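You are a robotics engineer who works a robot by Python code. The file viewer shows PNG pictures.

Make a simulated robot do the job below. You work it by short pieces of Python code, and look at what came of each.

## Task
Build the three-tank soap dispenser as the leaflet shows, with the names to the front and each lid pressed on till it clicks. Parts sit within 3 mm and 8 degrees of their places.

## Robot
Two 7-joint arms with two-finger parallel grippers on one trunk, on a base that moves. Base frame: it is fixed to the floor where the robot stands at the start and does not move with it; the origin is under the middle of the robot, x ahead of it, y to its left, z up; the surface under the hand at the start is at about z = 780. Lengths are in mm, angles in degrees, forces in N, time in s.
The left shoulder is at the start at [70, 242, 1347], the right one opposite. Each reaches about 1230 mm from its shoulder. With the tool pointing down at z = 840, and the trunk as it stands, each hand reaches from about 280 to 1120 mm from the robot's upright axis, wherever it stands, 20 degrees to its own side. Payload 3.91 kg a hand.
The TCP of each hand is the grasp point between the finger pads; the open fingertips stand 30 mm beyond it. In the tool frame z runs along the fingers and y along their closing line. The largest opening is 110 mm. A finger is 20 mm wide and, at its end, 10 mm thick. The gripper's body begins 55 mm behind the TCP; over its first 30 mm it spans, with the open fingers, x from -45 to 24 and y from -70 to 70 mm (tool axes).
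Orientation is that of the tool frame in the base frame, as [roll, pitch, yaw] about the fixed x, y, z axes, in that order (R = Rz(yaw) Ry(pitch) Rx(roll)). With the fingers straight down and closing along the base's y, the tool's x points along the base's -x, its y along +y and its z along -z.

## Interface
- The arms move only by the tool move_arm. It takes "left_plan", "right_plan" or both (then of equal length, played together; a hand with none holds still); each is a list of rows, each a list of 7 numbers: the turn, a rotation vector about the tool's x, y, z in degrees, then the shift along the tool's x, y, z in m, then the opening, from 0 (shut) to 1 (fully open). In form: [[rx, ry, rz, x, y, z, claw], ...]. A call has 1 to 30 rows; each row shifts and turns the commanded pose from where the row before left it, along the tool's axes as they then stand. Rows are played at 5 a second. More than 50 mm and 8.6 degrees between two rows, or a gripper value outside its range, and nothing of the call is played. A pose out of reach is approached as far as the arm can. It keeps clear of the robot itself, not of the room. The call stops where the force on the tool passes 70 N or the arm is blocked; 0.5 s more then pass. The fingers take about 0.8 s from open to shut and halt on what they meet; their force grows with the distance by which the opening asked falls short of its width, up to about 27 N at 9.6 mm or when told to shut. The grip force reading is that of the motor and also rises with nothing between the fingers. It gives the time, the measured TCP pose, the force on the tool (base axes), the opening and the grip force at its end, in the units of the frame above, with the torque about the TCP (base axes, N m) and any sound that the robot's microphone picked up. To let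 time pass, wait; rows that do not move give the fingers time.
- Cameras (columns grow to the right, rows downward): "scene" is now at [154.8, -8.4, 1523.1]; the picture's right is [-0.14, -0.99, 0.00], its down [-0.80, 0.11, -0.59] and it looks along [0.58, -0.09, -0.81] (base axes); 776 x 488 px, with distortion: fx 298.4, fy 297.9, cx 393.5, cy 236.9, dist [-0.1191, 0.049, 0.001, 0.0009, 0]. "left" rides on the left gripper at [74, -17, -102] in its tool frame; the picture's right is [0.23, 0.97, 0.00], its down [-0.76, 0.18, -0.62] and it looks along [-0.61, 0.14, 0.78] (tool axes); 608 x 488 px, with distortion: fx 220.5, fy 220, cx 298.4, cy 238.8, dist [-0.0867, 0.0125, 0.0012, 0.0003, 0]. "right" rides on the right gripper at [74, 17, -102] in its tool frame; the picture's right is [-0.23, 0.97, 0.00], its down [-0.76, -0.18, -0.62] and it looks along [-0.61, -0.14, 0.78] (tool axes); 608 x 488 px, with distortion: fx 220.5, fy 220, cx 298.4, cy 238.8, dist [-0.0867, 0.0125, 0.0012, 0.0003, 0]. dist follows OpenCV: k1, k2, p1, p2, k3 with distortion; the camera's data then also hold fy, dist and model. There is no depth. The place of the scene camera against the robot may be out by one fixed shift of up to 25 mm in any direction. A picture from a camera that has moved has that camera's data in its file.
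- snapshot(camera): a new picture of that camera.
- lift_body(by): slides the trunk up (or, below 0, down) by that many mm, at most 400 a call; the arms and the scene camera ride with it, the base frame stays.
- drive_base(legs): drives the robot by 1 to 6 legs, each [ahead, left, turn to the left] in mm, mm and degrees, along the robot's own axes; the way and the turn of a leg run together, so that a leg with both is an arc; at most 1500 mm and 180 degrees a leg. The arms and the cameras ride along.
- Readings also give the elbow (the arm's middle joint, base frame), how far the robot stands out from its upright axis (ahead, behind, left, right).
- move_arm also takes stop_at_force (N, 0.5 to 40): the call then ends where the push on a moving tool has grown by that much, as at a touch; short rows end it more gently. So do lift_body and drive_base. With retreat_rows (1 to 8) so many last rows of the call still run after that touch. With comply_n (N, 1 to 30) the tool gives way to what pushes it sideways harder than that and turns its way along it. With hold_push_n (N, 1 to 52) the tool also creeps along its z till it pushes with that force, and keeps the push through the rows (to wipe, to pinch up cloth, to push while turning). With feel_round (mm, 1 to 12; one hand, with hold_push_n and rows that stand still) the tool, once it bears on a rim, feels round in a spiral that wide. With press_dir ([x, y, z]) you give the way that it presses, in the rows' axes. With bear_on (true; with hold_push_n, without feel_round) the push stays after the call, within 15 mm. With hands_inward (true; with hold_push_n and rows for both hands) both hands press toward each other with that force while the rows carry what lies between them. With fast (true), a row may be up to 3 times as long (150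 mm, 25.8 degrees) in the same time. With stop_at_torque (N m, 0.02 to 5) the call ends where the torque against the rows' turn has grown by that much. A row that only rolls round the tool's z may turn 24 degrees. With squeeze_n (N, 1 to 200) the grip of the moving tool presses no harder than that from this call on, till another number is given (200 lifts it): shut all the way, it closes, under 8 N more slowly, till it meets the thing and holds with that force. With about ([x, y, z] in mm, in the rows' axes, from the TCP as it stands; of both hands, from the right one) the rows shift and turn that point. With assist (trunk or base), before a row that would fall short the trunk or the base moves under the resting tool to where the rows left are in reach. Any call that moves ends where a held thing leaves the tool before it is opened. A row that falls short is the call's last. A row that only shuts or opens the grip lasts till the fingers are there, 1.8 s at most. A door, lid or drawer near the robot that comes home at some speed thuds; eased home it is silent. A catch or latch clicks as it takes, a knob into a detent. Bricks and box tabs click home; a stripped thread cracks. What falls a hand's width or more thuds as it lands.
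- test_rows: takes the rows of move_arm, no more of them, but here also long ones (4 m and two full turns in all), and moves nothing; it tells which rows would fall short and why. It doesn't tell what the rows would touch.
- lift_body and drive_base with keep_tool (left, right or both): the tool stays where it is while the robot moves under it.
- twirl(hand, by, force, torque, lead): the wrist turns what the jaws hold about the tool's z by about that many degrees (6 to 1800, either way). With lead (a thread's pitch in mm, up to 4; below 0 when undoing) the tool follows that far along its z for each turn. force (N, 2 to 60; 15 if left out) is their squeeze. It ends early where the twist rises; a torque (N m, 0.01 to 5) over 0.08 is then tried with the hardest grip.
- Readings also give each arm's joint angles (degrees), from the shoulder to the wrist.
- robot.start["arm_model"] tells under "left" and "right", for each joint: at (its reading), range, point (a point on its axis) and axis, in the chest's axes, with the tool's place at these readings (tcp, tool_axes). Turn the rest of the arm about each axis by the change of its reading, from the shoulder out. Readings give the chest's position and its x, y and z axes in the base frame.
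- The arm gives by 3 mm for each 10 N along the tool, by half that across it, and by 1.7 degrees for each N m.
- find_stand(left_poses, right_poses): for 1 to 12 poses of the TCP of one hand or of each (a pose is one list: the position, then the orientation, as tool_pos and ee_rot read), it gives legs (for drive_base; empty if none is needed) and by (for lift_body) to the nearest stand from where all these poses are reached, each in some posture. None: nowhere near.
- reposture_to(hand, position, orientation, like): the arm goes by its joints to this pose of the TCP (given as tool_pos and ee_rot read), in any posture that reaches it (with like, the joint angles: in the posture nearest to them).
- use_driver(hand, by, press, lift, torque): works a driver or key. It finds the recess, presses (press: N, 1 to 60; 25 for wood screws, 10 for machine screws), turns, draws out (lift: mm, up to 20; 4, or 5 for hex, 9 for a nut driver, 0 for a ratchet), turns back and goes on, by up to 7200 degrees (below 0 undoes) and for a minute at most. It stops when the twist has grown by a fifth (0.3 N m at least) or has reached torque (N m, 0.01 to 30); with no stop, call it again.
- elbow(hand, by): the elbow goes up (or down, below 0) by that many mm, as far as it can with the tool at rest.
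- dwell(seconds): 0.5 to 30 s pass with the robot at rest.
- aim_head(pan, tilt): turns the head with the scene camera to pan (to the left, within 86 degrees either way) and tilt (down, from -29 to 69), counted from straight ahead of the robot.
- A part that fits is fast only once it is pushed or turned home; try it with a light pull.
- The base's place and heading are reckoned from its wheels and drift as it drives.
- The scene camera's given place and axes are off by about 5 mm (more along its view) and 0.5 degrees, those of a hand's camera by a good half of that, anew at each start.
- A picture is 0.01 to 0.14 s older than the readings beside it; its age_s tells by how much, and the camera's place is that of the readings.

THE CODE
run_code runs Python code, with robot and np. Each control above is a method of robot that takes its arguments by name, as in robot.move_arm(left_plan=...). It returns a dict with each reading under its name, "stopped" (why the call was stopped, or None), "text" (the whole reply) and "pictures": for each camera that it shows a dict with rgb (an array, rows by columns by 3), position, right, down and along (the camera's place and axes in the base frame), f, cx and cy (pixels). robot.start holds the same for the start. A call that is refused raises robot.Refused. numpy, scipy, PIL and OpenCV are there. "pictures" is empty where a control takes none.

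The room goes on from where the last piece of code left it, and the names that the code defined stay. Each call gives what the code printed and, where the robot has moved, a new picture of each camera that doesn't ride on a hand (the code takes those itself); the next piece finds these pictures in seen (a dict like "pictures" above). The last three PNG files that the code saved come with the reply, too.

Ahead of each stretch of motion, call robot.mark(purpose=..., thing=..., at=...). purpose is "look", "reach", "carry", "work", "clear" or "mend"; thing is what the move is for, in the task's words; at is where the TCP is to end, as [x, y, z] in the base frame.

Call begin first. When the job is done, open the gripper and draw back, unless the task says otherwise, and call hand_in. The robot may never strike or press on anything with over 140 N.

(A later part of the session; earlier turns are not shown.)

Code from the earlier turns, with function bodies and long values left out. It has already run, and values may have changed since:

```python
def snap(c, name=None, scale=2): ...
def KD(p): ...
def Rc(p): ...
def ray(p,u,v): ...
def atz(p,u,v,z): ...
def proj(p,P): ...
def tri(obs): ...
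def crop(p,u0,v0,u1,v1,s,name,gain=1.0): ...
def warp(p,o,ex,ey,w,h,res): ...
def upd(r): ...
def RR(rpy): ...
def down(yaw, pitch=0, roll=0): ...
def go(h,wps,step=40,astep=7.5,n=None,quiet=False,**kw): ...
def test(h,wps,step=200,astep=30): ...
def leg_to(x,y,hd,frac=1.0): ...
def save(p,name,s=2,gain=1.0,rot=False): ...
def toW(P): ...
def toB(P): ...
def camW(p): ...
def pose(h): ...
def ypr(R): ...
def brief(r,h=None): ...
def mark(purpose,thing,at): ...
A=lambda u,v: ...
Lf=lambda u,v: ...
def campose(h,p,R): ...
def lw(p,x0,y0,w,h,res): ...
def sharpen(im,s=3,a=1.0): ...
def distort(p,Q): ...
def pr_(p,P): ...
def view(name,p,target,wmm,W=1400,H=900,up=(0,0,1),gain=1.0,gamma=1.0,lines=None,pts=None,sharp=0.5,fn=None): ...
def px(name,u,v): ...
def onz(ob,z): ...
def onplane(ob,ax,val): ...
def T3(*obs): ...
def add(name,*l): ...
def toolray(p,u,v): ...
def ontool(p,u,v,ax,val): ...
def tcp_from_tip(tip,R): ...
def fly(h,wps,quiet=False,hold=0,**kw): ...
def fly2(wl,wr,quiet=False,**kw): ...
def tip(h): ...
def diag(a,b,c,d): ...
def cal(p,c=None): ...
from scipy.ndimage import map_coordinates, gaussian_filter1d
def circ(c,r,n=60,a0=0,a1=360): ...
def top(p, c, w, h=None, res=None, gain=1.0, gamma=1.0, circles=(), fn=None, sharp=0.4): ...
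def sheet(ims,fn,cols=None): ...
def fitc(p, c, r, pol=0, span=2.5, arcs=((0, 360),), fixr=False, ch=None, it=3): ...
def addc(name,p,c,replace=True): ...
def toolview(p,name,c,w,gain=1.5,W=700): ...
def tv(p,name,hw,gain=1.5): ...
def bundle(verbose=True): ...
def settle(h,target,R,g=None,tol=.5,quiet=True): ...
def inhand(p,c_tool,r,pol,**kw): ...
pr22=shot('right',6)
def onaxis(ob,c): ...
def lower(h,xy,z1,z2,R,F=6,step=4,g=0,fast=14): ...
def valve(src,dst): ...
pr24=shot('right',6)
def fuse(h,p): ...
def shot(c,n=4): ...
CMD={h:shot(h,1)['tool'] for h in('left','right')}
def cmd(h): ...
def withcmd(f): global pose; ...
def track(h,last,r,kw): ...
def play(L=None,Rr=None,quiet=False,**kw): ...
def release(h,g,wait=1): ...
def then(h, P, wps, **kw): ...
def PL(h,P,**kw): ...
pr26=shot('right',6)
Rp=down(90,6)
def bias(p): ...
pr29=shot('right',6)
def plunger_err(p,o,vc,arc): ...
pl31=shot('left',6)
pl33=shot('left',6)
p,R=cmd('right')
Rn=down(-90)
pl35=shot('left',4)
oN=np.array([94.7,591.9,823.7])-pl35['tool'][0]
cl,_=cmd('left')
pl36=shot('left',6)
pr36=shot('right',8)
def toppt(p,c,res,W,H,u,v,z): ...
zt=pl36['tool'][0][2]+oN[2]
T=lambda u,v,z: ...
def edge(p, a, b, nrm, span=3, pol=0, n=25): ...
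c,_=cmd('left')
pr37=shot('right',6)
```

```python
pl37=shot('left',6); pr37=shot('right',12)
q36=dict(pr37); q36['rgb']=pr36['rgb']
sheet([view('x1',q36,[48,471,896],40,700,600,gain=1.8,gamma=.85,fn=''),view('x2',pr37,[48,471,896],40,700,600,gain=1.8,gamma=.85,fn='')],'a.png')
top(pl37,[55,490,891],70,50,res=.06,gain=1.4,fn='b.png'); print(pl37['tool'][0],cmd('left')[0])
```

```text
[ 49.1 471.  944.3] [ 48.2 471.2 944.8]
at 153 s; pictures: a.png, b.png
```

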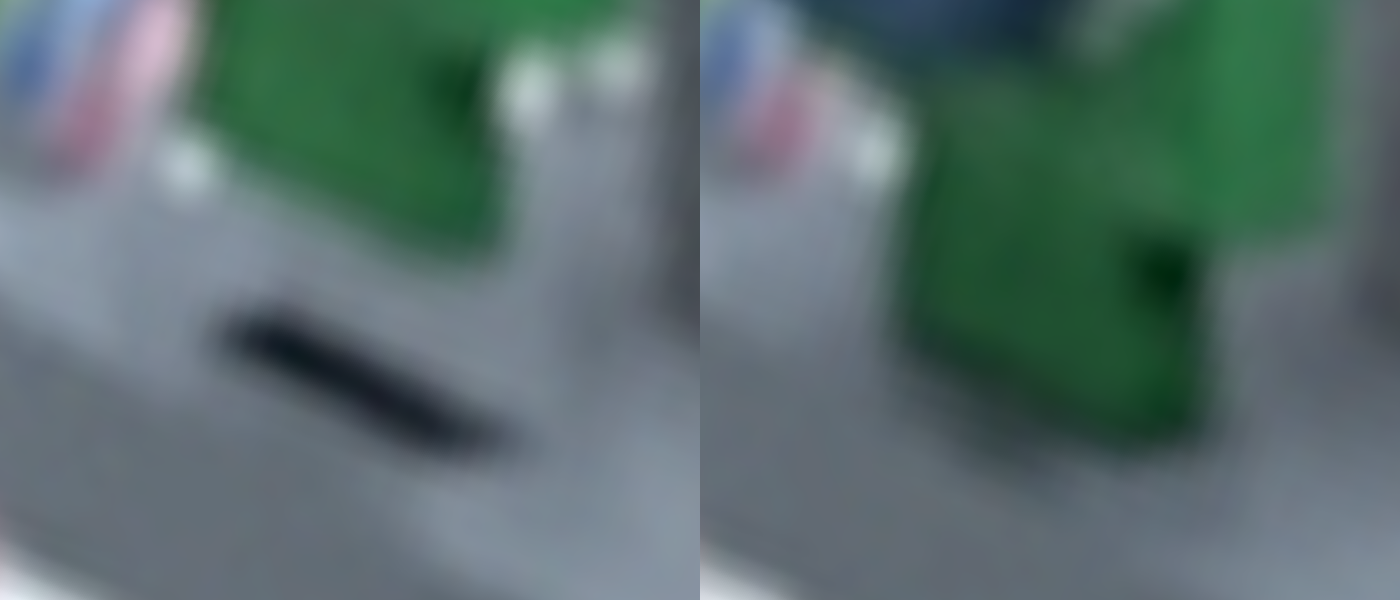

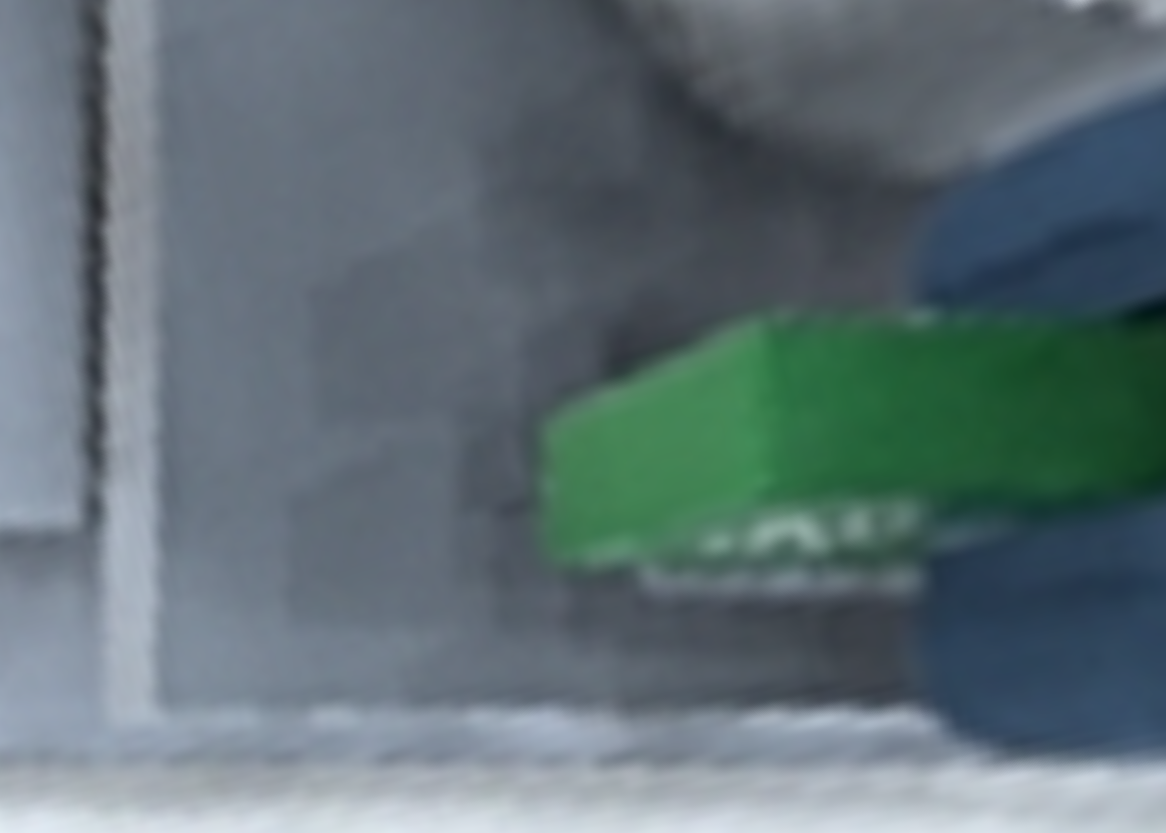

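```python
zt=pl37['tool'][0][2]+oN[2]
T=lambda u,v,z:toppt(pl37,[55,490,891],.06,1166,833,u,v,z)
print('top end',T(763,315,zt),T(763,505,zt),'bottom end',T(543,420,zt-28),T(545,567,zt-28),'deck',T(158,710,891),T(900,712,891),'bright',T(760,578,891))
# slot against the deck's edges, from close pictures
for p,nm in((pr26,'pr26'),(pr24,'pr24'),(pl31,'pl31'),(pr22,'pr22')):
    yl=edge(p,[42,515.5,891],[75,515.5,891],[0,1,0],2.5); xf=edge(p,[36.8,455,891],[36.8,505,891],[1,0,0],2.5)
    s1=edge(p,[46,486.8,891],[50,486.8,891],[0,1,0],2.5,+1); s2=edge(p,[46,455.4,891],[50,455.4,891],[0,-1,0],2.5,+1)
    s3=edge(p,[51.6,460,891],[51.6,482,891],[1,0,0],2.5,+1); s4=edge(p,[44.3,460,891],[44.3,482,891],[-1,0,0],2.5,+1)
    print(nm,'deck',515.5+yl,36.8+xf,'slot y',486.8+s1,455.4-s2,'x',51.6+s3,44.3-s4)
sheet([top(pr24,[50,490,891],70,40,res=.07,gain=1.5),top(pl31,[50,490,891],70,40,res=.07,gain=1.2)],'a.png',1)
```

```text
top end [ 53.  497.1 932.3] [ 44.6 497.1 932.3] bottom end [ 52.7 497.  904.3] [ 44.6 496.9 904.3] deck [ 37.4 515.5 891. ] [ 37.3 471.  891. ] bright [ 45.3 479.4 891. ]
pr26 deck 516.9 35.3 slot y 487.5 456.25 x 51.15 44.55
pr24 deck 516.95 36.099999999999994 slot y 486.7 455.59999999999997 x 51.9 44.599999999999994
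pl31 deck 515.35 34.949999999999996 slot y 485.75 454.54999999999995 x 51.35 43.8
pr22 deck 516.3 36.699999999999996 slot y 487.0 455.79999999999995 x 51.35 44.25
at 153 s; pictures: a.png
```

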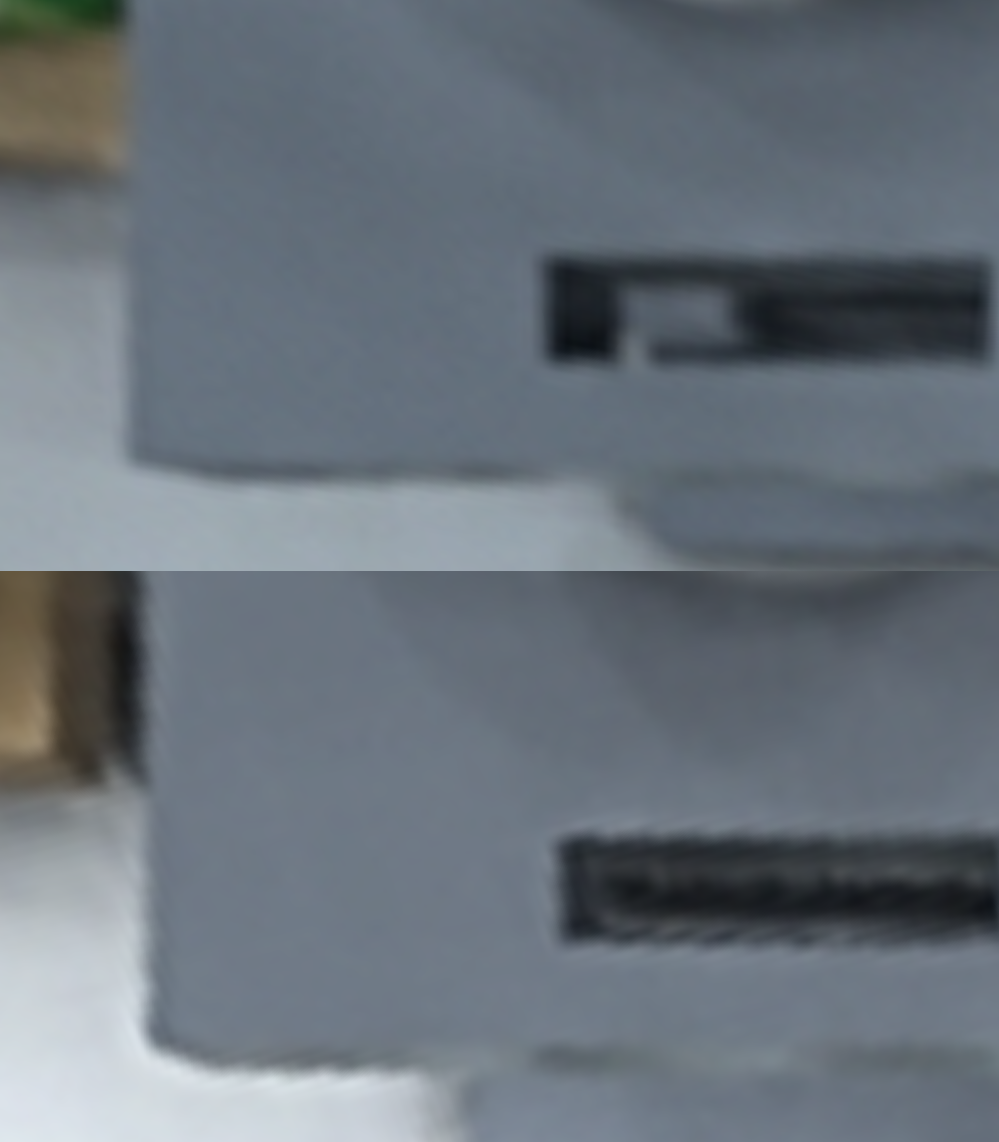

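```python
mark('work','name plate SOAP',cmd('left')[0]-[0,0,14])
r=go('left',[(None,None,0)],n=10,hold_push_n=8,feel_round=2)
pr38=shot('right',6); view('r38',pr38,[48,471,905],100,1000,700,gain=1.4,gamma=.85)
```

```text
left W [ 49.8 470.7 929.6] ypr [-91.6  -1.2  -0.9] F [-5.3  0.6  9.7] T [0.03, 0.07, 0.14] w 6.8 gf 21.1 q [  60   34 -100  114   56  -79   -5] elb [ -16.  948. 1250.]
t 171.1 stopped: None
  > the left tool went since the first touch: [-0.4, -0.6, -0.3]
at 171 s; pictures: scene, r38.png
```

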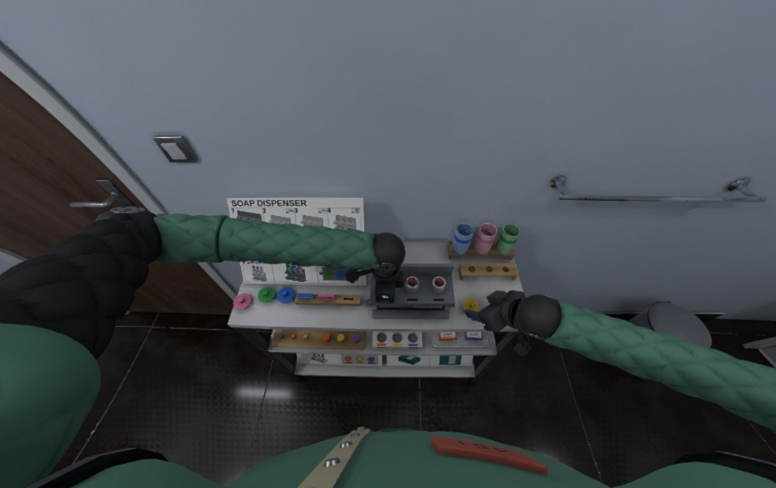

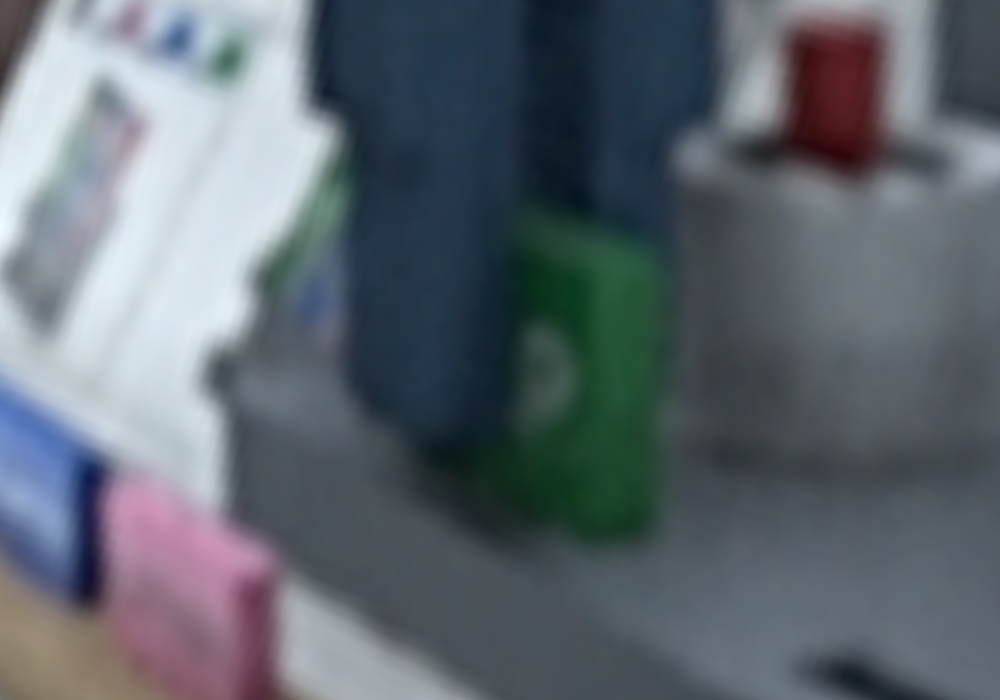

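```python
p,R=cmd('left'); print(p,ypr(R),pose('left')[0])
mark('clear','name plate SOAP',p+[0,0,35])
pm=pose('left')[0]
PL('left',then('left',[(np.array([48.6,470.8,929]),R,.15)]*2,[([48.3,471,960],Rn,.16,20)],ease=False))
CMD['left']=shot('left',1)['tool']
mark('reach','name plate SHAMPOO',[96.3,728.8,836])
fly('left',[([55,520,975],Rn,.2),([96,728,930],Rn,.22),([96.3,728.8,872],Rn,.22,30)],blend=40)
pl39=shot('left',6); top(pl39,[95,700,823.7],140,40,res=.1,gain=1.1,fn='b.png'); print(bias(pl39))
pr39=shot('right',6); view('r39',pr39,[48,471,905],100,1000,700,gain=1.4,gamma=.85)
```

```text
[ 50.6 470.9 926.7] [-91.6  -1.2  -0.9] [ 49.8 470.7 929.6]
left W [ 49.5 470.7 960.1] ypr [-89.2  -0.1   0. ] F [ 0.4 -0.1  0.3] T [-0.03, -0.01, -0.01] w 17.5 gf 0.1 q [ 60  35 -98 118  56 -80  -2] elb [ -17.  959. 1259.]
t 172.6 stopped: None
left W [ 95.5 728.2 873.2] ypr [-90.2  -0.    0.1] F [-0.5 -0.4 -0.3] T [0.05, 0.04, 0.02] w 24.1 gf 0.0 q [  58   56 -100  109   57  -63  -27] elb [-137. 1101. 1308.]
t 175.7 stopped: None
[-0.   0.3 -0.2]
at 176 s; pictures: scene, b.png, r39.png
```

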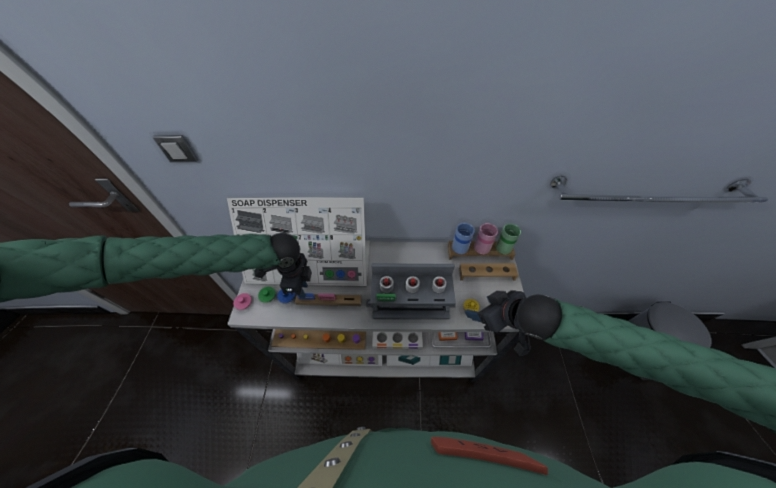

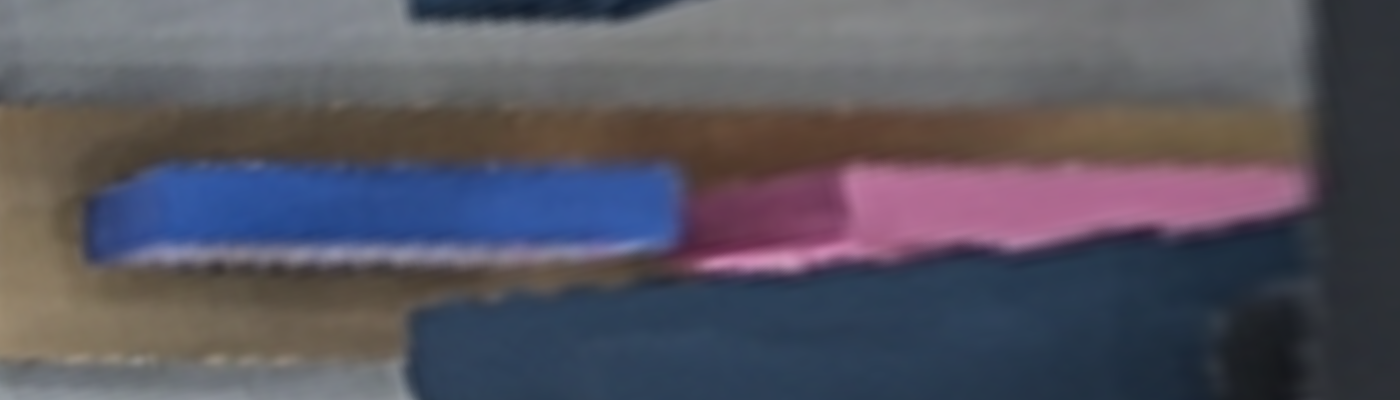

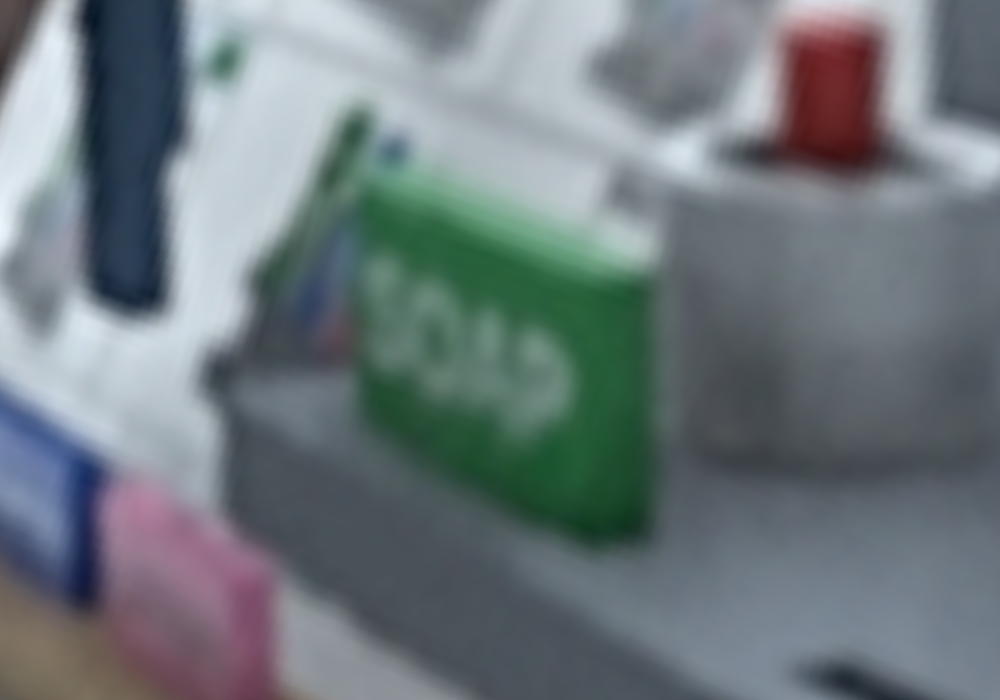

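```python
def slotc(p,c):
    x,y=c[:2]
    s1=edge(p,[x-2,y+15.6,891],[x+2,y+15.6,891],[0,1,0],2.8,+1); s2=edge(p,[x-2,y-15.6,891],[x+2,y-15.6,891],[0,-1,0],2.8,+1)
    s3=edge(p,[x+3.65,y-11,891],[x+3.65,y+11,891],[1,0,0],2.5,+1); s4=edge(p,[x-3.65,y-11,891],[x-3.65,y+11,891],[-1,0,0],2.5,+1)
    return np.array([x+(s3-s4)/2,y+(s1-s2)/2]),(round(31.2+s1+s2,1),round(7.3+s3+s4,1))
for p,nm in((pl31,'pl31'),(pr29,'pr29'),(pr26,'pr26')):
    for sy in(396.2,321.4):
        sc=slotc(p,[47.5,sy]); v=fitc(p,[88,sy,920.5],19,-1); print(nm,sy,sc,v,(sc[0]-v[0][:2]).round(2))
def getplate(src,dst,name,b):
    fly('left',[(np.array([*src,836])+b*.5,Rn,.18,10)],quiet=True)
    go('left',[(None,None,0)],n=1,squeeze_n=20)
    q=shot('left',1); o=np.array([*src,823.7])-q['tool'][0]; print(o); o[0]=0
    mark('carry',name,np.array([*dst,919])-o)
    cl,_=cmd('left')
    fly('left',[(cl+[0,0,35],Rn,0,15),([60,570,990],Rn,0),(np.array([dst[0],dst[1]+25,978])-o,Rn,0),(np.array([*dst,938])-o,Rn,0,15)],blend=22)
    return o
oN=getplate((94.6,727.7),(48,395.9),'name plate SHAMPOO',bias(pl39))
pl40=shot('left',6); pr40=shot('right',8)
top(pl40,[65,415,891],100,80,res=.08,gain=1.3,fn='a.png'); print(pl40['tool'][0])
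view('r40',pr40,[48,396,902],70,1000,800,gain=1.5,gamma=.85)
```

```text
pl31 396.2 (array([ 47.7, 395.3]), (31.3, 7.5)) (array([ 88.2, 396.1, 920.5]), 18.96, 0.09, 90) [-40.5  -0.8]
pl31 321.4 (array([ 48. , 320.7]), (31.4, 6.9)) (array([ 88.1, 320.5, 920.5]), 18.91, 0.1, 90) [-40.1   0.2]
pr29 396.2 (array([ 46.4, 396.2]), (31.2, 7.3)) (array([ 86.8, 397.2, 920.5]), 19.17, 0.15, 66) [-40.5  -1. ]
pr29 321.4 (array([ 46. , 321.1]), (31.7, 7.3)) (array([ 86.4, 321.1, 920.5]), 19.1, 0.05, 90) [-40.4   0. ]
pr26 396.2 (array([ 47.5, 397.2]), (30.9, 7.1)) (array([ 88. , 398.1, 920.5]), 19.11, 0.09, 90) [-40.5  -0.9]
pr26 321.4 (array([ 47.2, 322.2]), (31.0, 7.3)) (array([ 91.3, 322.9, 920.5]), 17.4, 0.48, 64) [-44.   -0.7]
left W [ 94.3 728.1 836. ] ypr [-90.1   0.1   0.1] F [-0.3  1.   0.7] T [0.0, 0.03, -0.01] w 7.1 gf 21.7 q [  56   54 -102  106   56  -60  -27] elb [-135. 1093. 1294.]
t 178.1 stopped: None
[  0.4   0.5 -12.4]
left W [ 48.6 394.9 950.8] ypr [-90.1  -0.    0.1] F [ 0.5  1.  -0.5] T [0.04, -0.02, -0.02] w 7.1 gf 22.1 q [ 60  27 -98 113  56 -82   0] elb [  12.  888. 1238.]
t 182.0 stopped: None
[ 48.9 395.  950. ]
at 182 s; pictures: scene, a.png, r40.png
```

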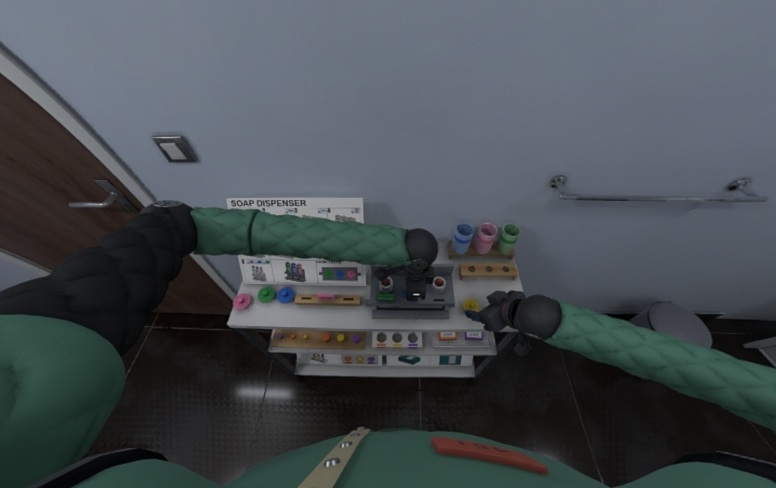

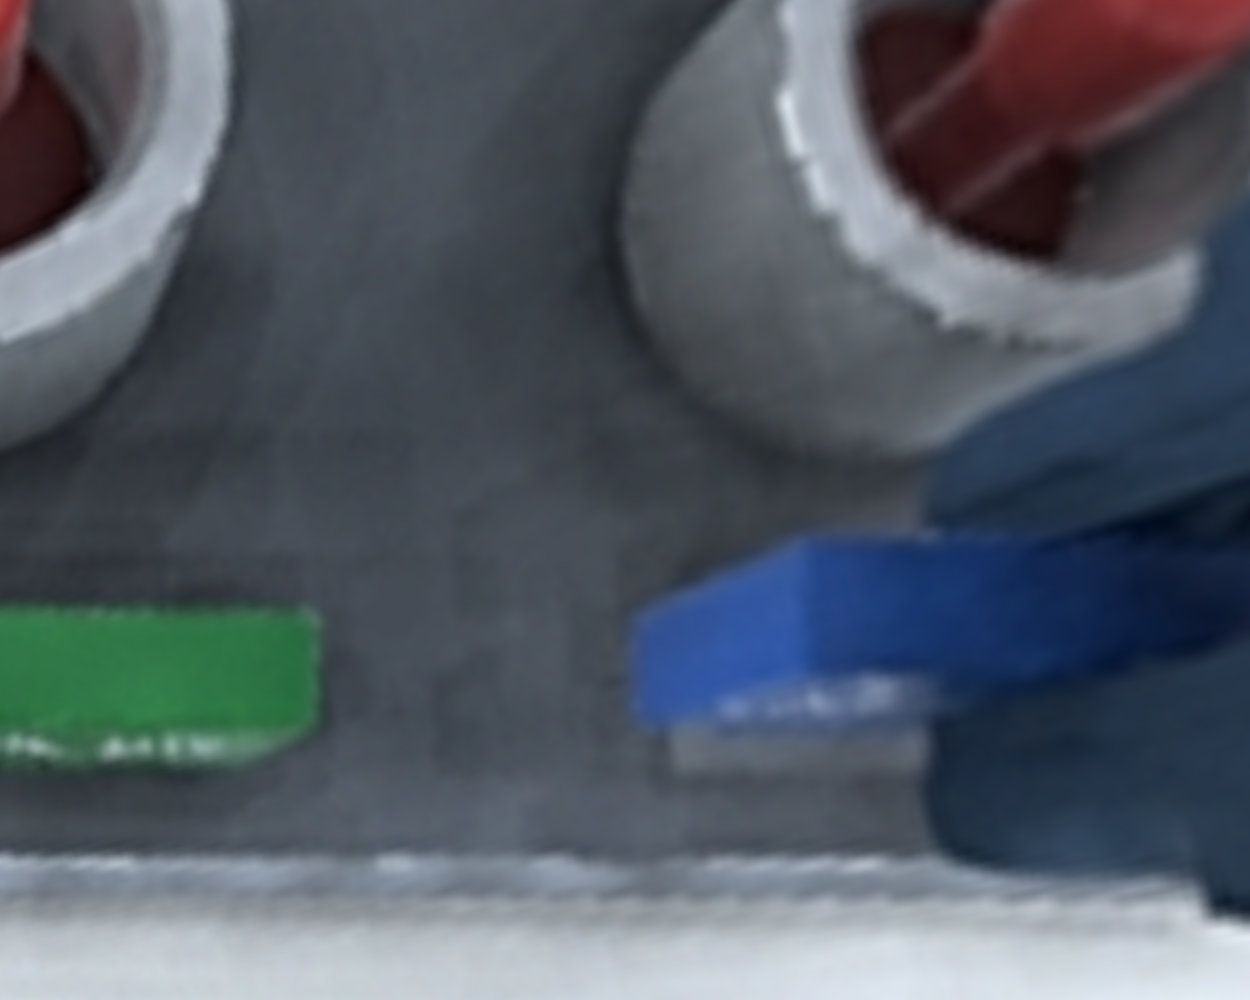

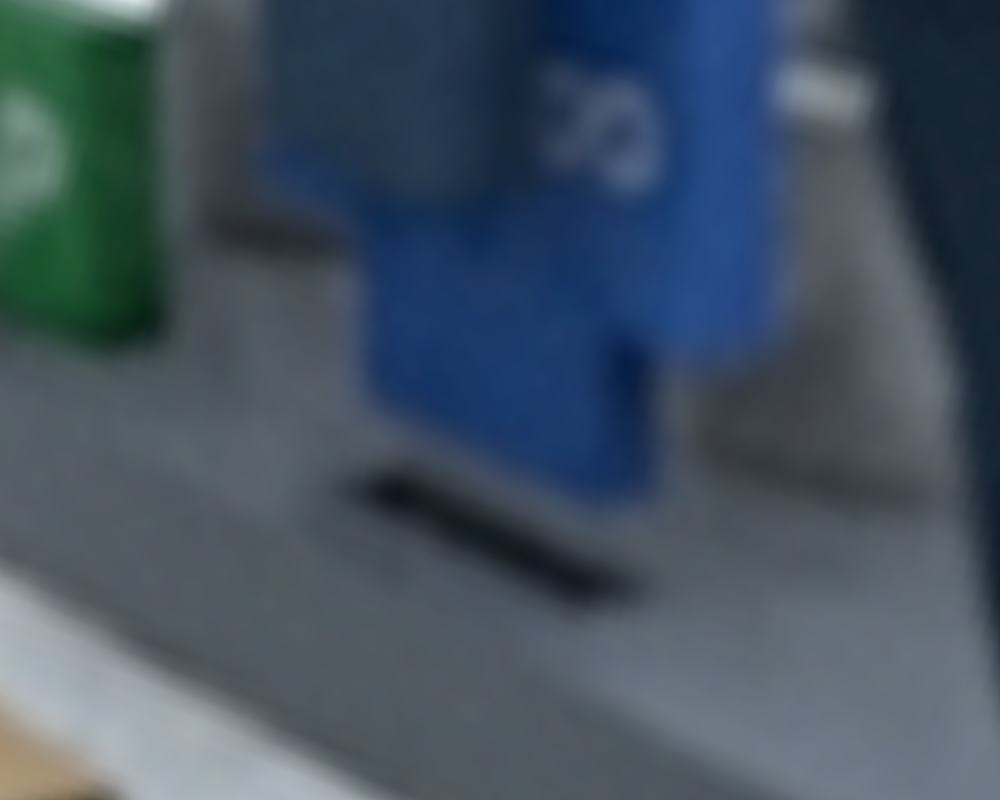

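```python
c,_=cmd('left')
t=np.array([c[0]-1.1,c[1]+.9])
r=go('left',[([*t,c[2]-2.5],Rn,0,2.5),([*t,c[2]-9],Rn,0,2),([*t,c[2]-23],Rn,0,3.5)],stop_at_force=10)
```

```text
left W [ 47.  397.1 942.7] ypr [-90.1  -0.1   0.2] F [0.6 0.5 0.8] T [0.01, -0.01, -0.01] w 7.1 gf 21.7 q [ 59  27 -99 113  55 -81   0] elb [  13.  888. 1232.]
t 184.1 stopped: stopped in row 8 (left hand): the force on the tool changed by as much as was asked; the commanded pose now lies on the row's line, as far along as the tool got
  > stopped in row 8 (left hand): the force on the tool changed by as much as was asked; the commanded pose now lies on the row's line, as far along as the tool got
at 184 s; pictures: scene
```

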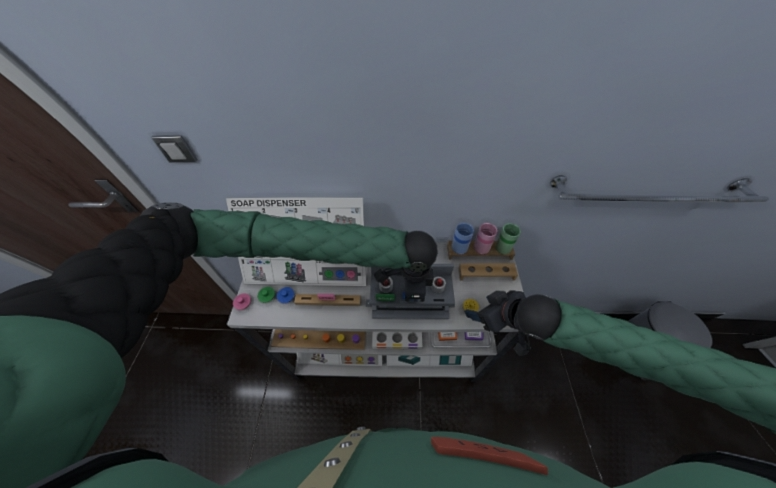

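```python
pl41=shot('left',6); pr41=shot('right',10)
top(pl41,[65,415,891],100,80,res=.08,gain=1.3,fn='a.png'); print(pl41['tool'][0],cmd('left')[0],cal(pl41)['position'])
view('r41',pr41,[48,396,902],70,1000,800,gain=1.5,gamma=.85)
```

```text
[ 47.1 396.5 943. ] [ 47.1 396.6 942.7] [  27.5  473.3 1047.9]
at 184 s; pictures: a.png, r41.png
```

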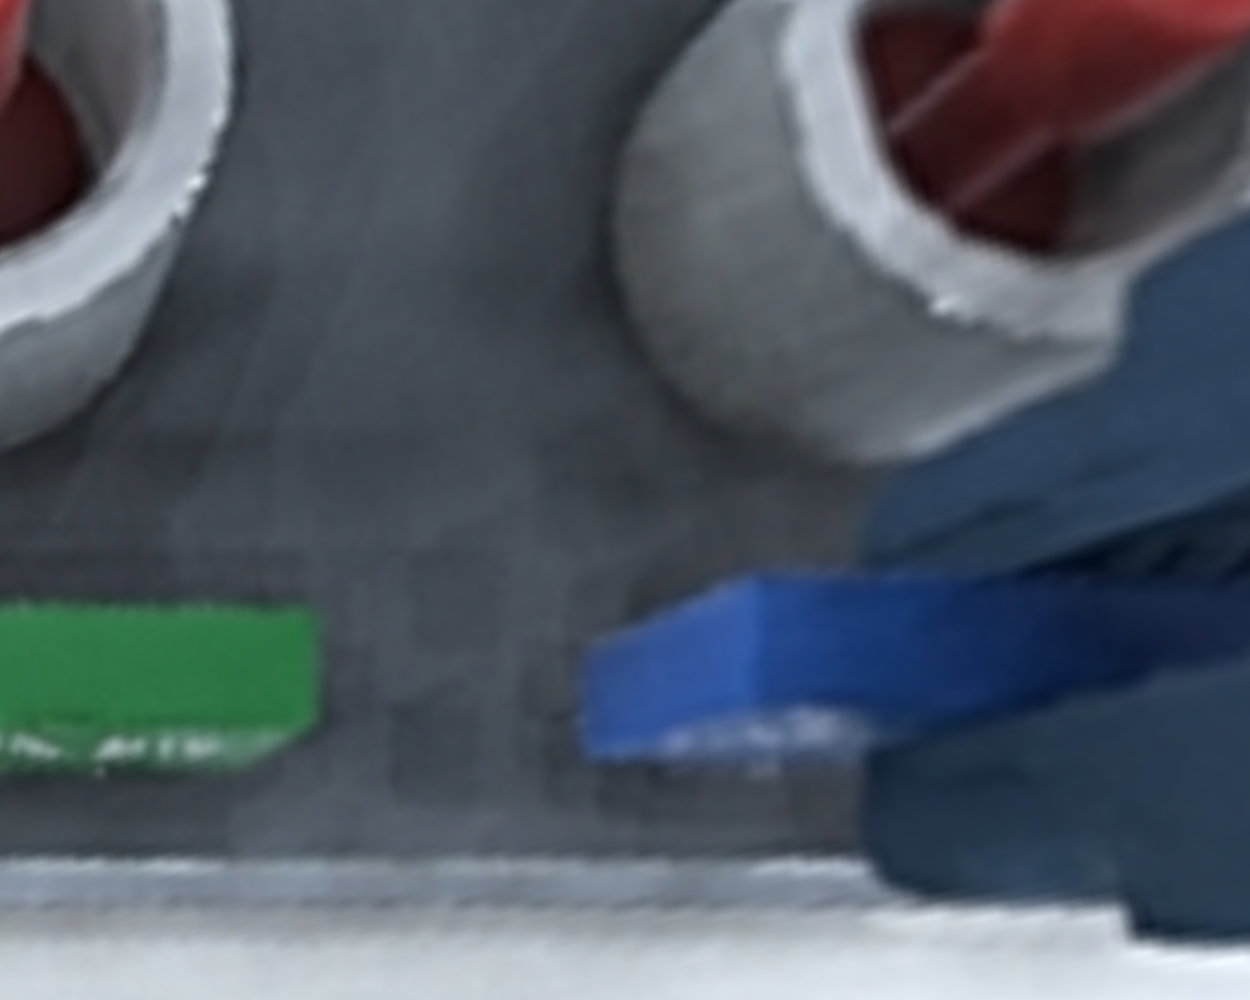

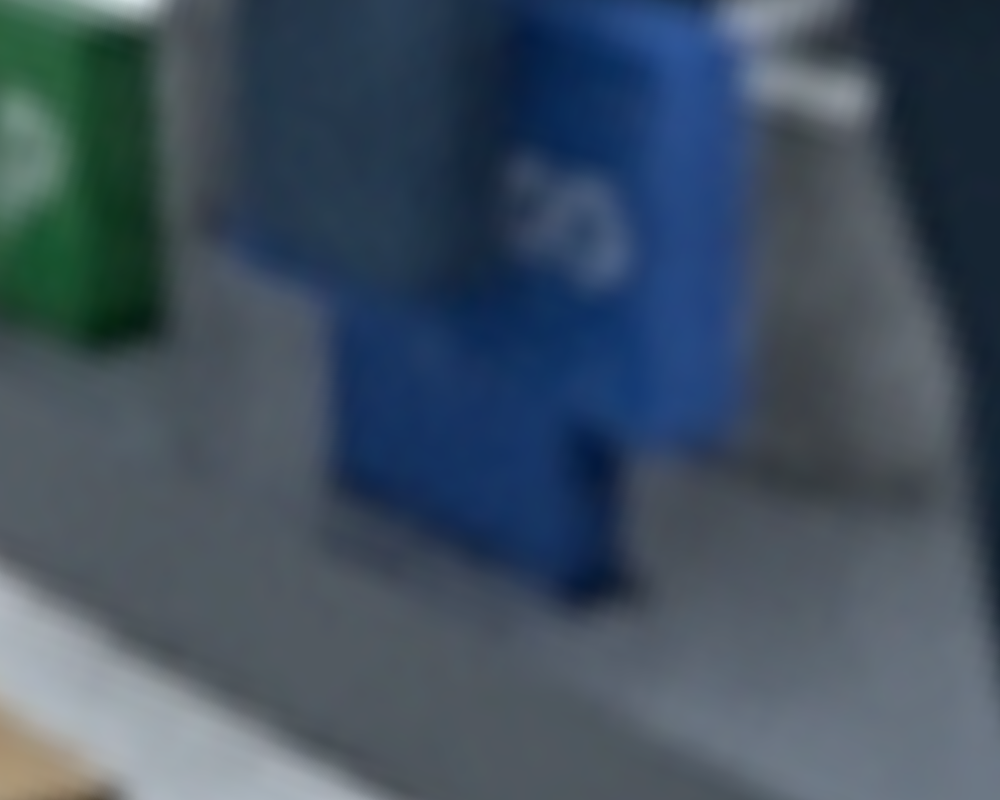

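```python
c,_=cmd('left')
t=np.array([c[0]+.3,c[1]-.8])
r=go('left',[([*t,c[2]-.5],Rn,0,2),([*t,c[2]-4],Rn,0,1.8),([*t,c[2]-16],Rn,0,3.5)],stop_at_force=10)
```

```text
left W [ 48.2 395.8 929.9] ypr [-90.1   0.1   0.3] F [0.4 1.2 4.4] T [-0.13, 0.01, 0.01] w 7.1 gf 21.8 q [ 59  26 -99 112  54 -80   0] elb [   6.  891. 1227.]
t 185.8 stopped: None
at 186 s; pictures: scene
```

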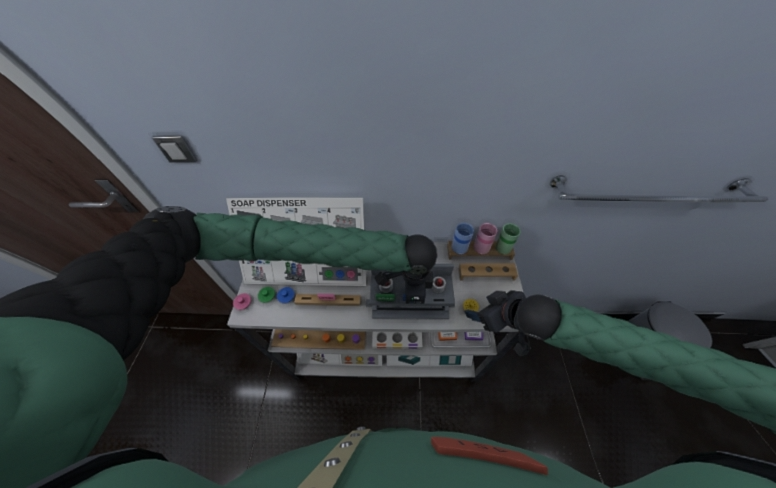

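```python
p,R=cmd('left')
mark('clear','name plate SHAMPOO',p+[0,0,35])
PL('left',then('left',release('left',.15),[([p[0],p[1],960],Rn,.16,20)],ease=False),quiet=True)
mark('reach','name plate LOTION',[94.6,659.2,836])
fly('left',[([50,450,980],Rn,.2),([70,570,975],Rn,.2),([94.6,659,925],Rn,.2),([94.6,659.2,870],Rn,.2,30)],blend=35)
pl42=shot('left',6); top(pl42,[95,659,823.7],90,40,res=.1,gain=1.1,fn='b.png')
e1=edge(pl42,[92,685.3,823.7],[97,685.3,823.7],[0,1,0],3); e2=edge(pl42,[92,633.1,823.7],[97,633.1,823.7],[0,1,0],3); e3=edge(pl42,[98.7,660,823.7],[98.7,683,823.7],[1,0,0],3); print(e1,e2,e3,bias(pl42))
```

```text
left W [ 92.5 661.2 870.9] ypr [-90.   -0.1  -0.1] F [-0.8  0.2  0.2] T [0.01, 0.02, 0.01] w 21.8 gf 0.1 q [  58   50 -100  110   56  -66  -21] elb [-104. 1066. 1286.]
t 190.5 stopped: None
2.65 2.2 -0.4 [ 0.5 -0.8 -0.4]
at 190 s; pictures: scene, b.png
```

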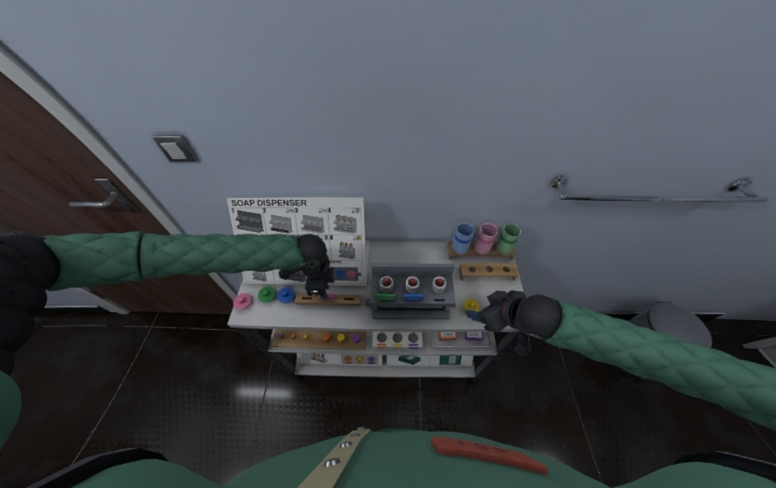

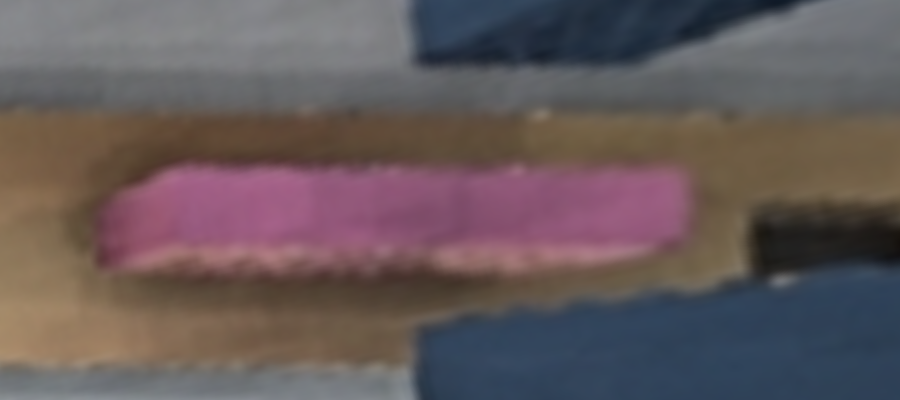

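```python
oN=getplate((94.4,660.8),(47.9,321.2),'name plate LOTION',bias(pl42))
pl43=shot('left',6); pr43=shot('right',8)
top(pl43,[65,340,891],100,80,res=.08,gain=1.3,fn='a.png'); print(pl43['tool'][0],cmd('left')[0],cal(pl43)['position'])
view('r43',pr43,[48,321,902],70,1000,800,gain=1.5,gamma=.85)
```

```text
left W [ 94.6 660.1 837. ] ypr [-89.8  -0.4   0.1] F [ 0.1 -0.   0.9] T [-0.03, -0.03, 0.04] w 6.7 gf 20.9 q [  56   48 -101  106   54  -64  -21] elb [-104. 1057. 1269.]
t 192.8 stopped: None
[ -0.7   0.3 -12.9]
left W [ 47.9 321.9 951.2] ypr [-89.8   0.1  -0.1] F [ 0.5 -1.2  0.3] T [-0.0, 0.02, 0.03] w 6.7 gf 21.0 q [ 59  19 -97 108  56 -84   3] elb [  31.  820. 1221.]
t 196.2 stopped: None
[ 48.7 320.8 951.7] [ 47.9 321.2 951. ] [  29.3  397.7 1056.5]
at 196 s; pictures: scene, a.png, r43.png
```

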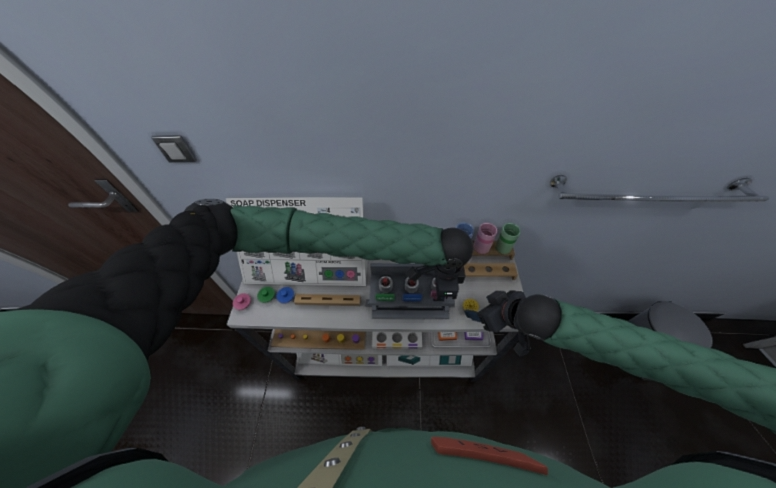

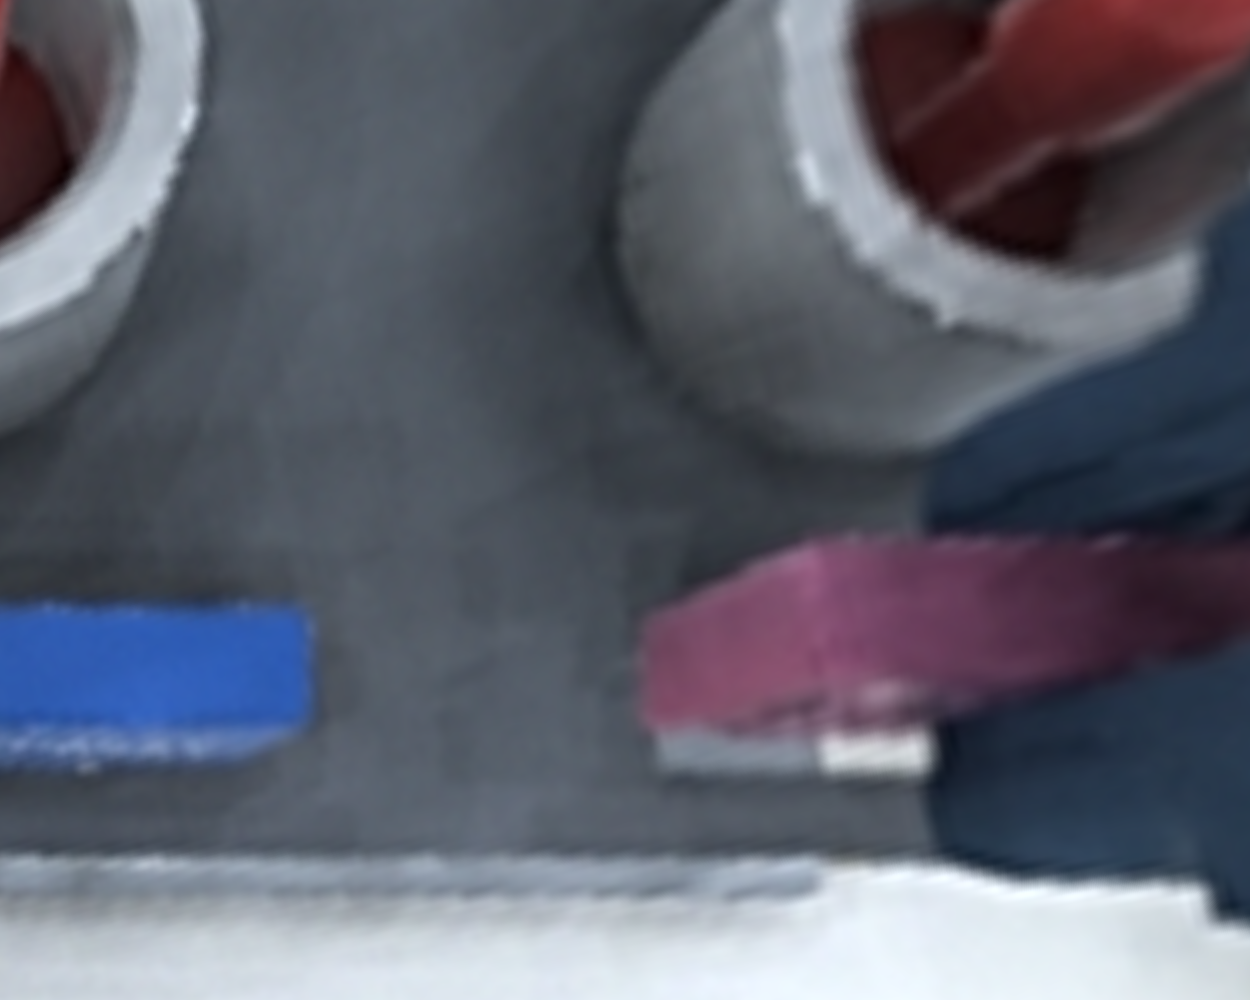

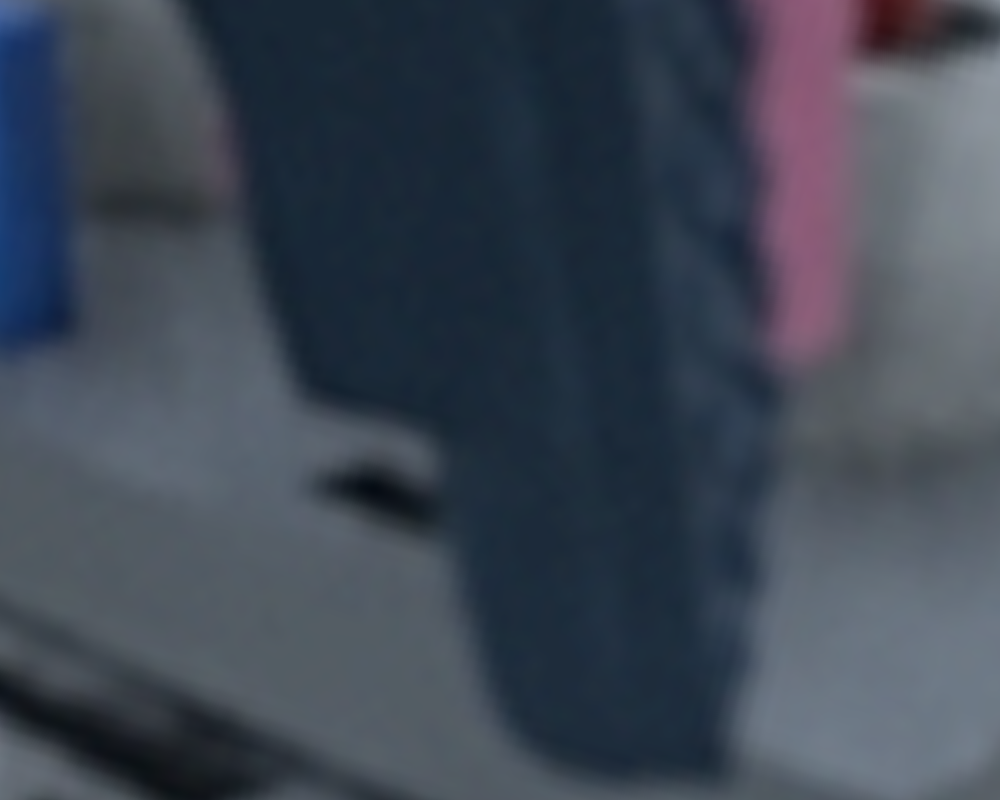

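```python
c,_=cmd('left')
t=np.array([47.8,322.3])
r=go('left',[([*t,c[2]-3],Rn,0,3),([*t,c[2]-10],Rn,0,2),([*t,c[2]-24],Rn,0,3.5)],stop_at_force=10)
```

```text
left W [ 48.8 320.1 944.5] ypr [-89.8   0.1  -0.1] F [ 0.1 -0.7  2.3] T [0.01, -0.01, -0.01] w 6.7 gf 20.9 q [ 59  19 -98 108  56 -83   3] elb [  31.  818. 1222.]
t 198.2 stopped: stopped in row 8 (left hand): the force on the tool changed by as much as was asked; the commanded pose now lies on the row's line, as far along as the tool got
  > stopped in row 8 (left hand): the force on the tool changed by as much as was asked; the commanded pose now lies on the row's line, as far along as the tool got
at 198 s; pictures: scene
```

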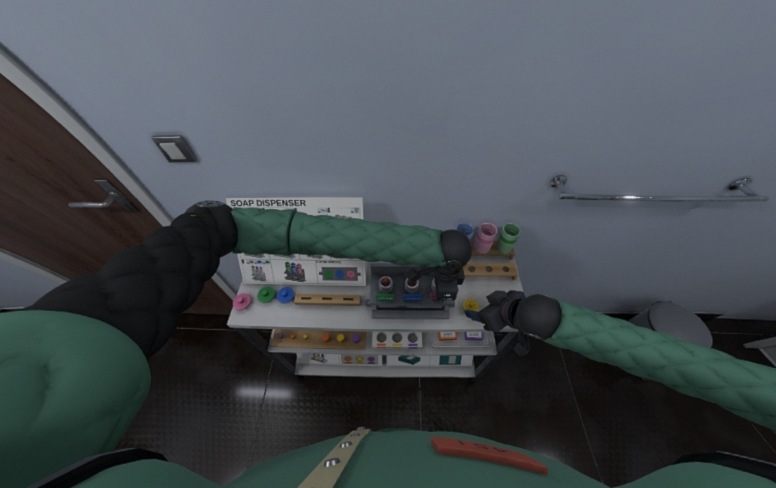

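```python
pl44=shot('left',8)
top(pl44,[65,340,891],100,80,res=.08,gain=1.3,fn='a.png'); print(pl44['tool'][0],cmd('left')[0],cal(pl44)['position'])
```

```text
[ 49.1 320.4 944.5] [ 48.3 320.1 944.5] [  29.7  397.4 1049.3]
at 198 s; pictures: a.png
```

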